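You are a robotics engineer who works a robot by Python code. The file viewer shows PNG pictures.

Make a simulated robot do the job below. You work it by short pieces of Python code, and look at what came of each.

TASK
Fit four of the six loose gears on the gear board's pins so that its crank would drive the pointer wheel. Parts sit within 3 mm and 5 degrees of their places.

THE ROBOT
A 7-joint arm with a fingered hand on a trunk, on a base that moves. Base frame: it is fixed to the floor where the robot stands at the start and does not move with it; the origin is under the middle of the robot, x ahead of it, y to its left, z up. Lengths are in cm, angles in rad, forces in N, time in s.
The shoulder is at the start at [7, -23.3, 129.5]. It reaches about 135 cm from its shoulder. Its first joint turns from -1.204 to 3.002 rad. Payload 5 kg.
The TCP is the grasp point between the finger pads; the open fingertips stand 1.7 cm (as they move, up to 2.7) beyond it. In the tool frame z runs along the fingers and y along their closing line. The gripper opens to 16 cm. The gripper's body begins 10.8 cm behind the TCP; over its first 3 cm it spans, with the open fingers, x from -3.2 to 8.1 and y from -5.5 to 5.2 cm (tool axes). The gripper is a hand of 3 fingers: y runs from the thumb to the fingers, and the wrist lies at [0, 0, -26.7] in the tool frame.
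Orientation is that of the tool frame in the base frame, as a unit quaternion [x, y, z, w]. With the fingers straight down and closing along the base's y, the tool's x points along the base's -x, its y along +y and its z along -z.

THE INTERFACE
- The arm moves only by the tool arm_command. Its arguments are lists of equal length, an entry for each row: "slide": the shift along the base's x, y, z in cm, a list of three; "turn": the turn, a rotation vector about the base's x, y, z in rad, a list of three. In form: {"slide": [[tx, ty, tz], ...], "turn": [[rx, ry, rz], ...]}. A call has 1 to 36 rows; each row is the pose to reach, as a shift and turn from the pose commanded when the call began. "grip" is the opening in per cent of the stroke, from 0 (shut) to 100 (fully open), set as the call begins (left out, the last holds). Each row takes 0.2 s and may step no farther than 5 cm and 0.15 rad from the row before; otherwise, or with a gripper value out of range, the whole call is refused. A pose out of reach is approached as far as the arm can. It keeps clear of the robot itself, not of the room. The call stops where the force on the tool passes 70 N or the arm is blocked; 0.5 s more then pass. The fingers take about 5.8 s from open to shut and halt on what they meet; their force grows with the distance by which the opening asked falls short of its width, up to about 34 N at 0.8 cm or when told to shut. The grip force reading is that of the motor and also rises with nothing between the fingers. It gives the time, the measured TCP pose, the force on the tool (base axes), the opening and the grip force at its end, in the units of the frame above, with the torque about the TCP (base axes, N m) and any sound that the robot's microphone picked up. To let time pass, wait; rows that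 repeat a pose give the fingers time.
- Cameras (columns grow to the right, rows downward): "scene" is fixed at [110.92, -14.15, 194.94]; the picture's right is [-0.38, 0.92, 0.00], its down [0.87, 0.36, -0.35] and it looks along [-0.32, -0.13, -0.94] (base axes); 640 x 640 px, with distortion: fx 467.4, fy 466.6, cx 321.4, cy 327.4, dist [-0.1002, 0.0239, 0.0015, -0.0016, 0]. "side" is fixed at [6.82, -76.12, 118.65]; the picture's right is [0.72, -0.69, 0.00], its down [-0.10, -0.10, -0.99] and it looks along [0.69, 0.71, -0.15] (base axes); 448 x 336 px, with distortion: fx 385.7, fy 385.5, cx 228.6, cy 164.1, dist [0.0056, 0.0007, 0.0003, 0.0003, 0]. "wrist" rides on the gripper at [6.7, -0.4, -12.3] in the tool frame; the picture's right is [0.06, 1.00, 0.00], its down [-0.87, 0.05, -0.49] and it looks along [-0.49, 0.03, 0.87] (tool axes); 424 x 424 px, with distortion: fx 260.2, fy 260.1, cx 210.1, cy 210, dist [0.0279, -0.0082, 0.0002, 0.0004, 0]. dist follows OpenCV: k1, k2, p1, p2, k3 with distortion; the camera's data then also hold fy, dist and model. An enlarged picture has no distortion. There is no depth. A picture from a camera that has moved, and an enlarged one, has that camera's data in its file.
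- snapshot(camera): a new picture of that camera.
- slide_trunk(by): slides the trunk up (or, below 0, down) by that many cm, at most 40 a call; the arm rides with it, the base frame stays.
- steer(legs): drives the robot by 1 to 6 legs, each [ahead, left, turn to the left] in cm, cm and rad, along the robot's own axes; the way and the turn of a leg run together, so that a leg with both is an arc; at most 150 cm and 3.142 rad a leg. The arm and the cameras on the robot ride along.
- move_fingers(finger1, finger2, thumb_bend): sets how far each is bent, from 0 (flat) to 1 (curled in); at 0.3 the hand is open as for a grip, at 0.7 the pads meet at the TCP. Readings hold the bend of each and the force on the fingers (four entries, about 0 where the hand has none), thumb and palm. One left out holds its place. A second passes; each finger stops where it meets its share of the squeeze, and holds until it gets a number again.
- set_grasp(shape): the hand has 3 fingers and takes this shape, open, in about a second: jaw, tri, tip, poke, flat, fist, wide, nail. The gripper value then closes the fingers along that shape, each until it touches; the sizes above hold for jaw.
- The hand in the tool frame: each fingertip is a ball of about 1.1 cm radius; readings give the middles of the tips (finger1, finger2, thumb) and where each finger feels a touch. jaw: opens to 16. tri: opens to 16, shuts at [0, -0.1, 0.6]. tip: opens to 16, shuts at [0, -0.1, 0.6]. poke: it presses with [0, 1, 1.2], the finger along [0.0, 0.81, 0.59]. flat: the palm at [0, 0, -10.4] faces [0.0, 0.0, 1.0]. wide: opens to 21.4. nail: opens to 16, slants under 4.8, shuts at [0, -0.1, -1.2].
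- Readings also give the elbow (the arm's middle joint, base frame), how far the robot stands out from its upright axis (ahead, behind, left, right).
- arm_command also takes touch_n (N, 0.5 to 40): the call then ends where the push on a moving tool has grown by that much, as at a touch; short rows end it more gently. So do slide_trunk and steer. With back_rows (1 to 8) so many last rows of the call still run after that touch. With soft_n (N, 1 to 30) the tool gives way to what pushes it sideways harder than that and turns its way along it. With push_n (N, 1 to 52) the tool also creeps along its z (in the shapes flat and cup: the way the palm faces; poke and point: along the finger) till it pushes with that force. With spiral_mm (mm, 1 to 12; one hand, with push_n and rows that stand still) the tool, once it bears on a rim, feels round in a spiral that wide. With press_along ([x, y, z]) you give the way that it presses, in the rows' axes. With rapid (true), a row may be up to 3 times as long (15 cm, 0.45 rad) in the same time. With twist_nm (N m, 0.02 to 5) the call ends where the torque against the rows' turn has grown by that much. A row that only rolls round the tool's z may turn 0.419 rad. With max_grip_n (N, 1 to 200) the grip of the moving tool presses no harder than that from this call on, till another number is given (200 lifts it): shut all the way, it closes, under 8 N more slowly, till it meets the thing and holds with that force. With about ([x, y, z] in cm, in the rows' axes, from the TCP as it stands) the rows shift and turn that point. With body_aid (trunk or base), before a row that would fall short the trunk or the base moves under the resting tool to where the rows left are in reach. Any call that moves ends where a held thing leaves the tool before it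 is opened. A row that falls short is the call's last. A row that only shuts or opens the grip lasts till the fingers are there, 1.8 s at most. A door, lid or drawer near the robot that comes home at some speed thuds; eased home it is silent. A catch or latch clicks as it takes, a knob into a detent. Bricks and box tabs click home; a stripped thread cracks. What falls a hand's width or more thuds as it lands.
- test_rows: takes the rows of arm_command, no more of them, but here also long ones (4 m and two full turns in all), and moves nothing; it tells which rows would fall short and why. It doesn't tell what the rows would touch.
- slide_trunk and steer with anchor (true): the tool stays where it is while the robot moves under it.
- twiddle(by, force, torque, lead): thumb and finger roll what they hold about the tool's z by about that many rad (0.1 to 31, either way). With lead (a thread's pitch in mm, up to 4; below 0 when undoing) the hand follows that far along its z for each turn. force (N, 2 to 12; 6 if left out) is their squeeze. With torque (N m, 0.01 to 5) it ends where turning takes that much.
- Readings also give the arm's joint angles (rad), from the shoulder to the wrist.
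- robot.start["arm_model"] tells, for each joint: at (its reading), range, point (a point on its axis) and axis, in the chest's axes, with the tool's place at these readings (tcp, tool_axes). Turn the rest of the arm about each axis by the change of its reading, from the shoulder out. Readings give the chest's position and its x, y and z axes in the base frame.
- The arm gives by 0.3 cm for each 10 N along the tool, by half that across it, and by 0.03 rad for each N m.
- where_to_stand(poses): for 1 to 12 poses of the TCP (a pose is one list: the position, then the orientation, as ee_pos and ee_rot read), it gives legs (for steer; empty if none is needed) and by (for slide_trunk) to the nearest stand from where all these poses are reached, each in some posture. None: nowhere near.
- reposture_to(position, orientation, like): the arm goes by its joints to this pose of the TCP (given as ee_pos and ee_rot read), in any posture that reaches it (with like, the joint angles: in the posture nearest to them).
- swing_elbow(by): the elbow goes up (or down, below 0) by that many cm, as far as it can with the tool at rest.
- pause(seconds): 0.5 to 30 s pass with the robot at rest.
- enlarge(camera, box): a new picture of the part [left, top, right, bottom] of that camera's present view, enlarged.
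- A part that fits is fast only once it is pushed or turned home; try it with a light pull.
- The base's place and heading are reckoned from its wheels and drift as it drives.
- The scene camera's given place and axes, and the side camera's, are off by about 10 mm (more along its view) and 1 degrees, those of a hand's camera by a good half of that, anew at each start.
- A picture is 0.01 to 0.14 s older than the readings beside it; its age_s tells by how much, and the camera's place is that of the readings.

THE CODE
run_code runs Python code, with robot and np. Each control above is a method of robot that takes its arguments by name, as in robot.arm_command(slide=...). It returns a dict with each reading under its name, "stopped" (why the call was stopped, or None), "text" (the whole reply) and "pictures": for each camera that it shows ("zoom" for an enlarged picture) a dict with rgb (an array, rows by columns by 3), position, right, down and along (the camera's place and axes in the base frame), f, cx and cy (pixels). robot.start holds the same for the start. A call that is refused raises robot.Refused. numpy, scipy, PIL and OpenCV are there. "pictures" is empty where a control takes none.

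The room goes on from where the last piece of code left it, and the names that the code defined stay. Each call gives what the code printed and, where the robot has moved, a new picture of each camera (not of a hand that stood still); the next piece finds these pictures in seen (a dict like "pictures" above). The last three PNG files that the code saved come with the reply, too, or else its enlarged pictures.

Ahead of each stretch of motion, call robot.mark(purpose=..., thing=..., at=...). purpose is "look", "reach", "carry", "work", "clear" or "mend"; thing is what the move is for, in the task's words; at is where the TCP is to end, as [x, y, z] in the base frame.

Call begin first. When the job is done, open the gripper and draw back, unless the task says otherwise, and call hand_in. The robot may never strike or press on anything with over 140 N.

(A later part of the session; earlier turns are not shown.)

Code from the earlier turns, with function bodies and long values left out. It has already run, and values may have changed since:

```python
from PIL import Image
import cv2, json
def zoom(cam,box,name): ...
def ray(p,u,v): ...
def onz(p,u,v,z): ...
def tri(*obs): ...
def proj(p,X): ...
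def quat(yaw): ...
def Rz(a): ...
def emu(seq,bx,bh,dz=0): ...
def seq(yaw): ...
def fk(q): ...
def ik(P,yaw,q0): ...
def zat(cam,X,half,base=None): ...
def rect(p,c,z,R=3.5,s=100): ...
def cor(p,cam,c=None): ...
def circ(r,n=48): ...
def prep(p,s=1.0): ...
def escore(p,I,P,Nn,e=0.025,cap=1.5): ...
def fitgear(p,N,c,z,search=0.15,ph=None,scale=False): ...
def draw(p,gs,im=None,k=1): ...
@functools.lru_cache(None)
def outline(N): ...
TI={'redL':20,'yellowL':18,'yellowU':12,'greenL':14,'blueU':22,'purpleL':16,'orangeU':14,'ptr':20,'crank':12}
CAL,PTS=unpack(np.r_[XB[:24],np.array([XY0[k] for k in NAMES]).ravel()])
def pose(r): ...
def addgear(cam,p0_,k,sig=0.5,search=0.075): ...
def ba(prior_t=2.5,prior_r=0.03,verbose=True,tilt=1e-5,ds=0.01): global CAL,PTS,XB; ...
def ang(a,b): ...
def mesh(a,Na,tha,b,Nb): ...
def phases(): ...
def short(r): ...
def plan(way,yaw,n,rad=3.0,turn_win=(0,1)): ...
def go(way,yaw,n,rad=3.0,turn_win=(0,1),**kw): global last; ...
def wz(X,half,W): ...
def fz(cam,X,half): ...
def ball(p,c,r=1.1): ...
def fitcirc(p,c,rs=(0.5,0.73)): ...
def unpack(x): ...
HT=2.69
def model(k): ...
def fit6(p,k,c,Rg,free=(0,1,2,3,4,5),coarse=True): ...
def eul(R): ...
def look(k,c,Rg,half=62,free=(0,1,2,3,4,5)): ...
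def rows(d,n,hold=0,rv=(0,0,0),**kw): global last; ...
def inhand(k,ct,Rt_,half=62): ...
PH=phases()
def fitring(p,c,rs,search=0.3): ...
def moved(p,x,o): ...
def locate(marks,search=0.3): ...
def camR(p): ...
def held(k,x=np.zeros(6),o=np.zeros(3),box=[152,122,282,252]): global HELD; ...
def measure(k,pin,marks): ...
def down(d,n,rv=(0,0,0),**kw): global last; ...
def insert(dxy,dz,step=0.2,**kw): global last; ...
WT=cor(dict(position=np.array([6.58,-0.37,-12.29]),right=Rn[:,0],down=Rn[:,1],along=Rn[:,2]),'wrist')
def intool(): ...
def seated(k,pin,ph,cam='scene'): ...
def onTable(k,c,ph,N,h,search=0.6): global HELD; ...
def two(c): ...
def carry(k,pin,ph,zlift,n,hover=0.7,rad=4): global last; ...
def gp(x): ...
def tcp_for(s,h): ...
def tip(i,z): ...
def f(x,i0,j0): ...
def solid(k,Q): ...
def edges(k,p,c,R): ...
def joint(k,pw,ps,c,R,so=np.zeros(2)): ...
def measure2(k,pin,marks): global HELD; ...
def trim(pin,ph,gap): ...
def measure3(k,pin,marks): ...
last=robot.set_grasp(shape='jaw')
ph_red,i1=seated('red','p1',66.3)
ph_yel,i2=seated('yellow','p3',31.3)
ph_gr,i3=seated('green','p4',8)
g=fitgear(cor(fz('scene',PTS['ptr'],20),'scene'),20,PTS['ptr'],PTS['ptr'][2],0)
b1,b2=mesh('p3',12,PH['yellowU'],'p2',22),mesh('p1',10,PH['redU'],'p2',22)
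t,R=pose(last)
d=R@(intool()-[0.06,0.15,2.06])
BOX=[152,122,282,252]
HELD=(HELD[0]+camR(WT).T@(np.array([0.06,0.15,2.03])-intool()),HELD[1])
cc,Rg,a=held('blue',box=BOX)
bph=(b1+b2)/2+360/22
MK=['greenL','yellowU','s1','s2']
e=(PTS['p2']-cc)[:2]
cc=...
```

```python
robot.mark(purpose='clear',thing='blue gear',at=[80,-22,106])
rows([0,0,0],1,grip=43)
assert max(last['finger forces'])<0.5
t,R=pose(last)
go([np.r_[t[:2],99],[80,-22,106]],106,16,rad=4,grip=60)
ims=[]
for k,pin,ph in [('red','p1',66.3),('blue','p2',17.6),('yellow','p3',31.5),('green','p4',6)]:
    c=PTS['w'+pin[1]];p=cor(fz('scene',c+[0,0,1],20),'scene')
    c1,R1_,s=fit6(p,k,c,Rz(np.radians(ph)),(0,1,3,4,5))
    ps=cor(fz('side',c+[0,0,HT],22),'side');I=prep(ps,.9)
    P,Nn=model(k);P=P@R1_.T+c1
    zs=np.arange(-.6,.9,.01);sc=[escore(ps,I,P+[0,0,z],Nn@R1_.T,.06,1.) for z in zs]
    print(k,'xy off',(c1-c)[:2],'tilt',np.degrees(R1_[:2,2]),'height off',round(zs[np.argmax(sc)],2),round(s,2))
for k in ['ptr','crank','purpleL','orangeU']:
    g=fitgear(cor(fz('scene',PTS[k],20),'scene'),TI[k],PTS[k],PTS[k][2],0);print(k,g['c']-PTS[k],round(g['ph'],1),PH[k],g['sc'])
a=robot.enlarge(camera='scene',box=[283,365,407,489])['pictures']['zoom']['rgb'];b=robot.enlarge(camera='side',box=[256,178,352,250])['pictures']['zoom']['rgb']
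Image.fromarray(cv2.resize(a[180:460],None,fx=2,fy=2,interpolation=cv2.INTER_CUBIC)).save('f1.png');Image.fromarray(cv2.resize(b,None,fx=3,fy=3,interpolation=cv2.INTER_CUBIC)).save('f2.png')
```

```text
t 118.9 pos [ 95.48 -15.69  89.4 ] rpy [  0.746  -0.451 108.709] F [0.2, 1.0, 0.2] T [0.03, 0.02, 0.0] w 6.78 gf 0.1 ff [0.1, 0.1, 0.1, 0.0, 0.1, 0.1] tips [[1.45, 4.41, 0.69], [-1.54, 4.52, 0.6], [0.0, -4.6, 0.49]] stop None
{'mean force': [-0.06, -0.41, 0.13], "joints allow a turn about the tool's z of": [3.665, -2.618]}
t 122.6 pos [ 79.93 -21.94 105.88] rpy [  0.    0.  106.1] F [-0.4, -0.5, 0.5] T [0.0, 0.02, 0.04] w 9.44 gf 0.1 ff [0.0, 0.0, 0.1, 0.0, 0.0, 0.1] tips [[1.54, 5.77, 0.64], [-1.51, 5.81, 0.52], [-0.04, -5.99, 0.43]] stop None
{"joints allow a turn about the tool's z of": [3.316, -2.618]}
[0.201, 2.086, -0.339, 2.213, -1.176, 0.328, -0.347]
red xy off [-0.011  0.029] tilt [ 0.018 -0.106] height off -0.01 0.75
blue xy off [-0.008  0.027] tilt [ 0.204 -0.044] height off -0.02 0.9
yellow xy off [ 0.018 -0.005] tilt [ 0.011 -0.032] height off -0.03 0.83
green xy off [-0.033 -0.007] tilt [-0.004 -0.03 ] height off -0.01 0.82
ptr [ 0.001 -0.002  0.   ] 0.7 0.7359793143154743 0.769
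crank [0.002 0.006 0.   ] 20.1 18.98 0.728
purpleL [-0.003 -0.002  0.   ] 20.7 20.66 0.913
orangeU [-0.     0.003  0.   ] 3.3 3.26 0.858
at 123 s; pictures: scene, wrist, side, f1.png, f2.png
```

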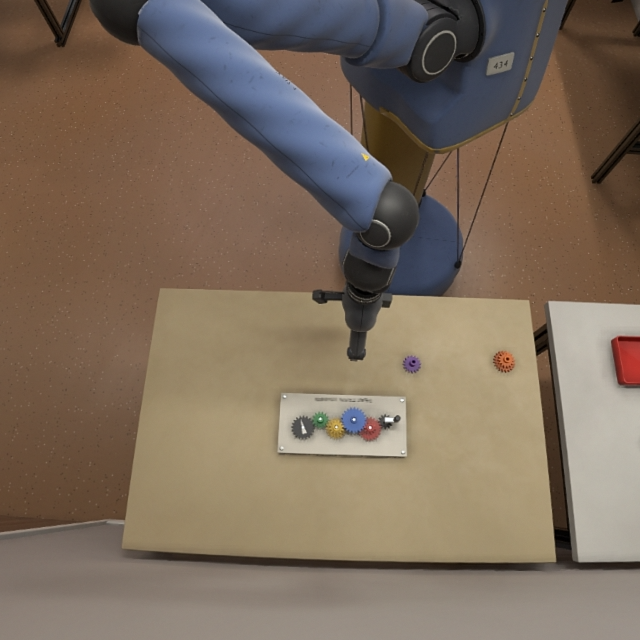

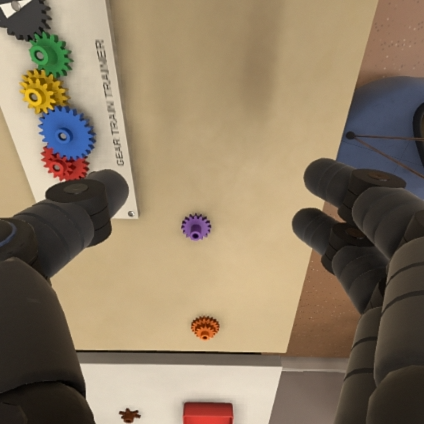

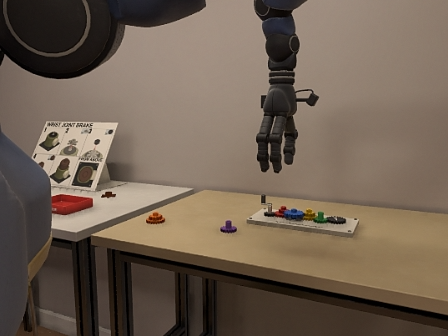

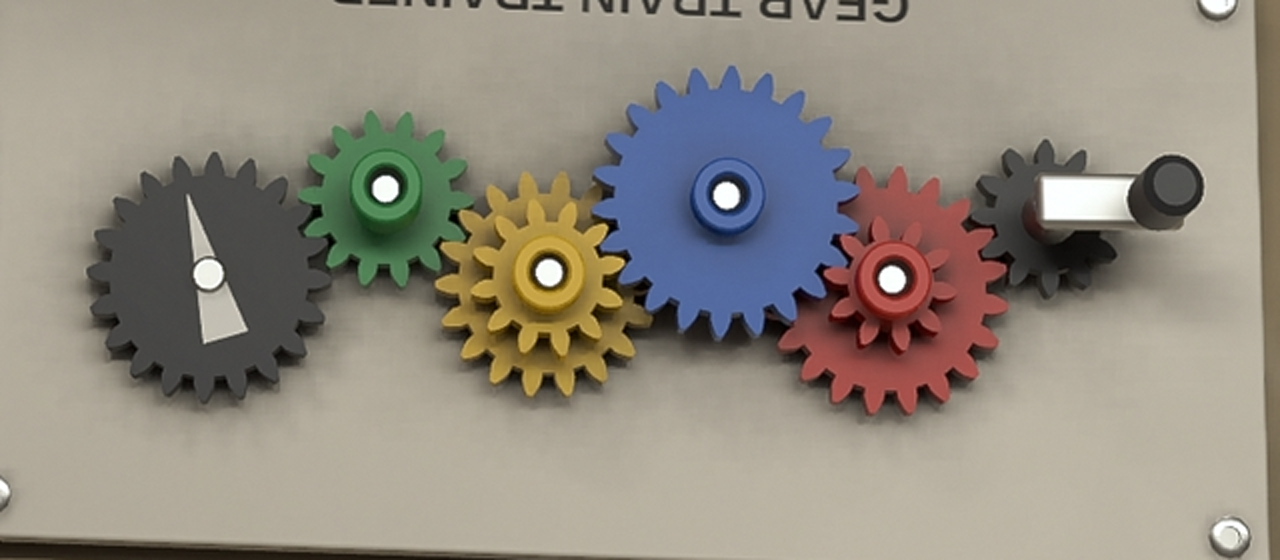

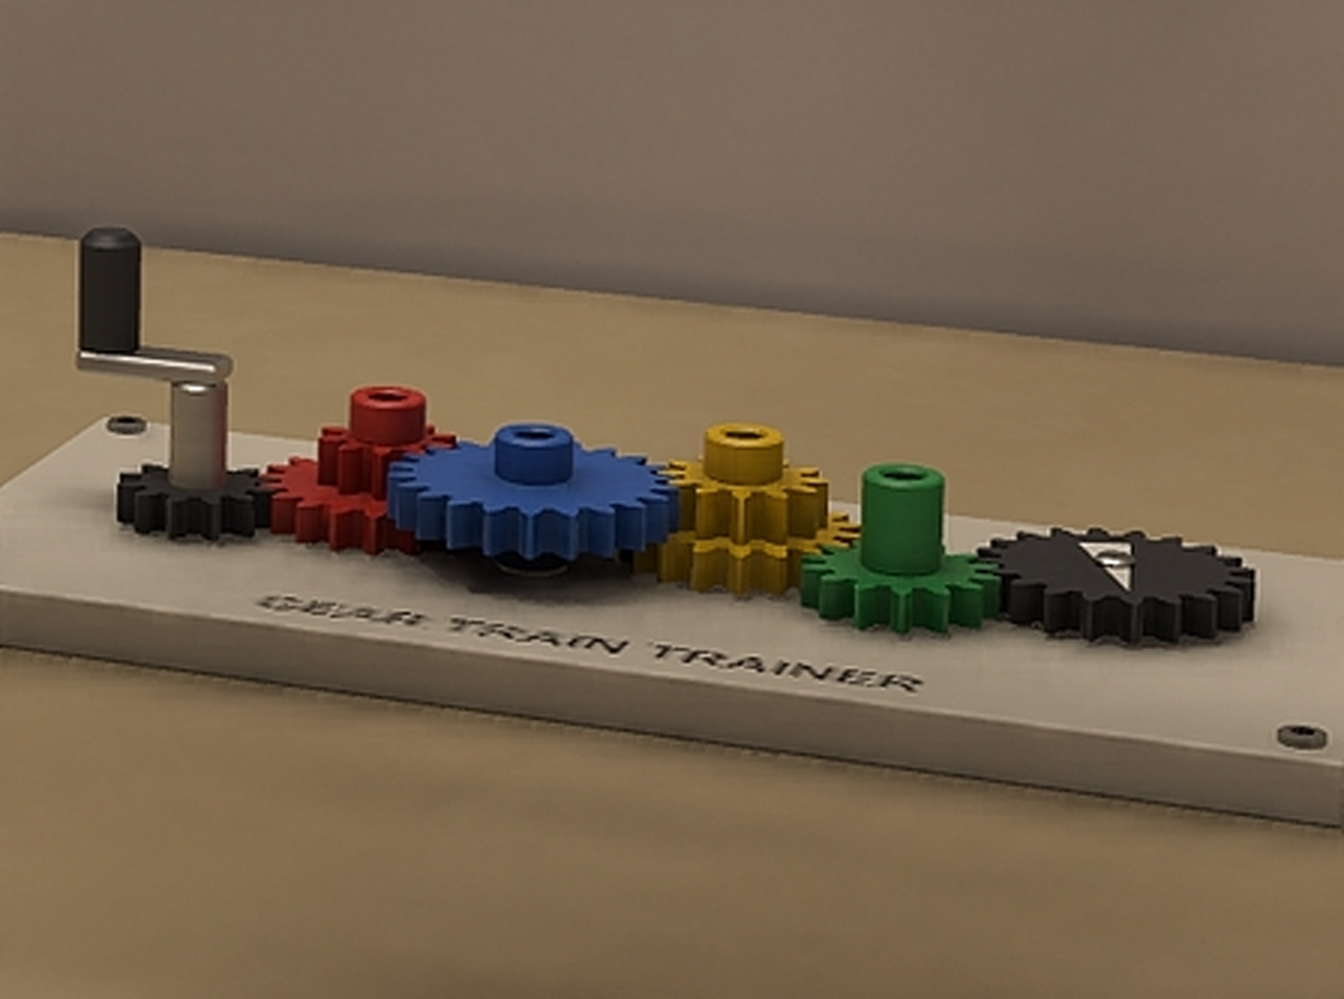

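Request:
hand_in()

```text
Handed in.
```

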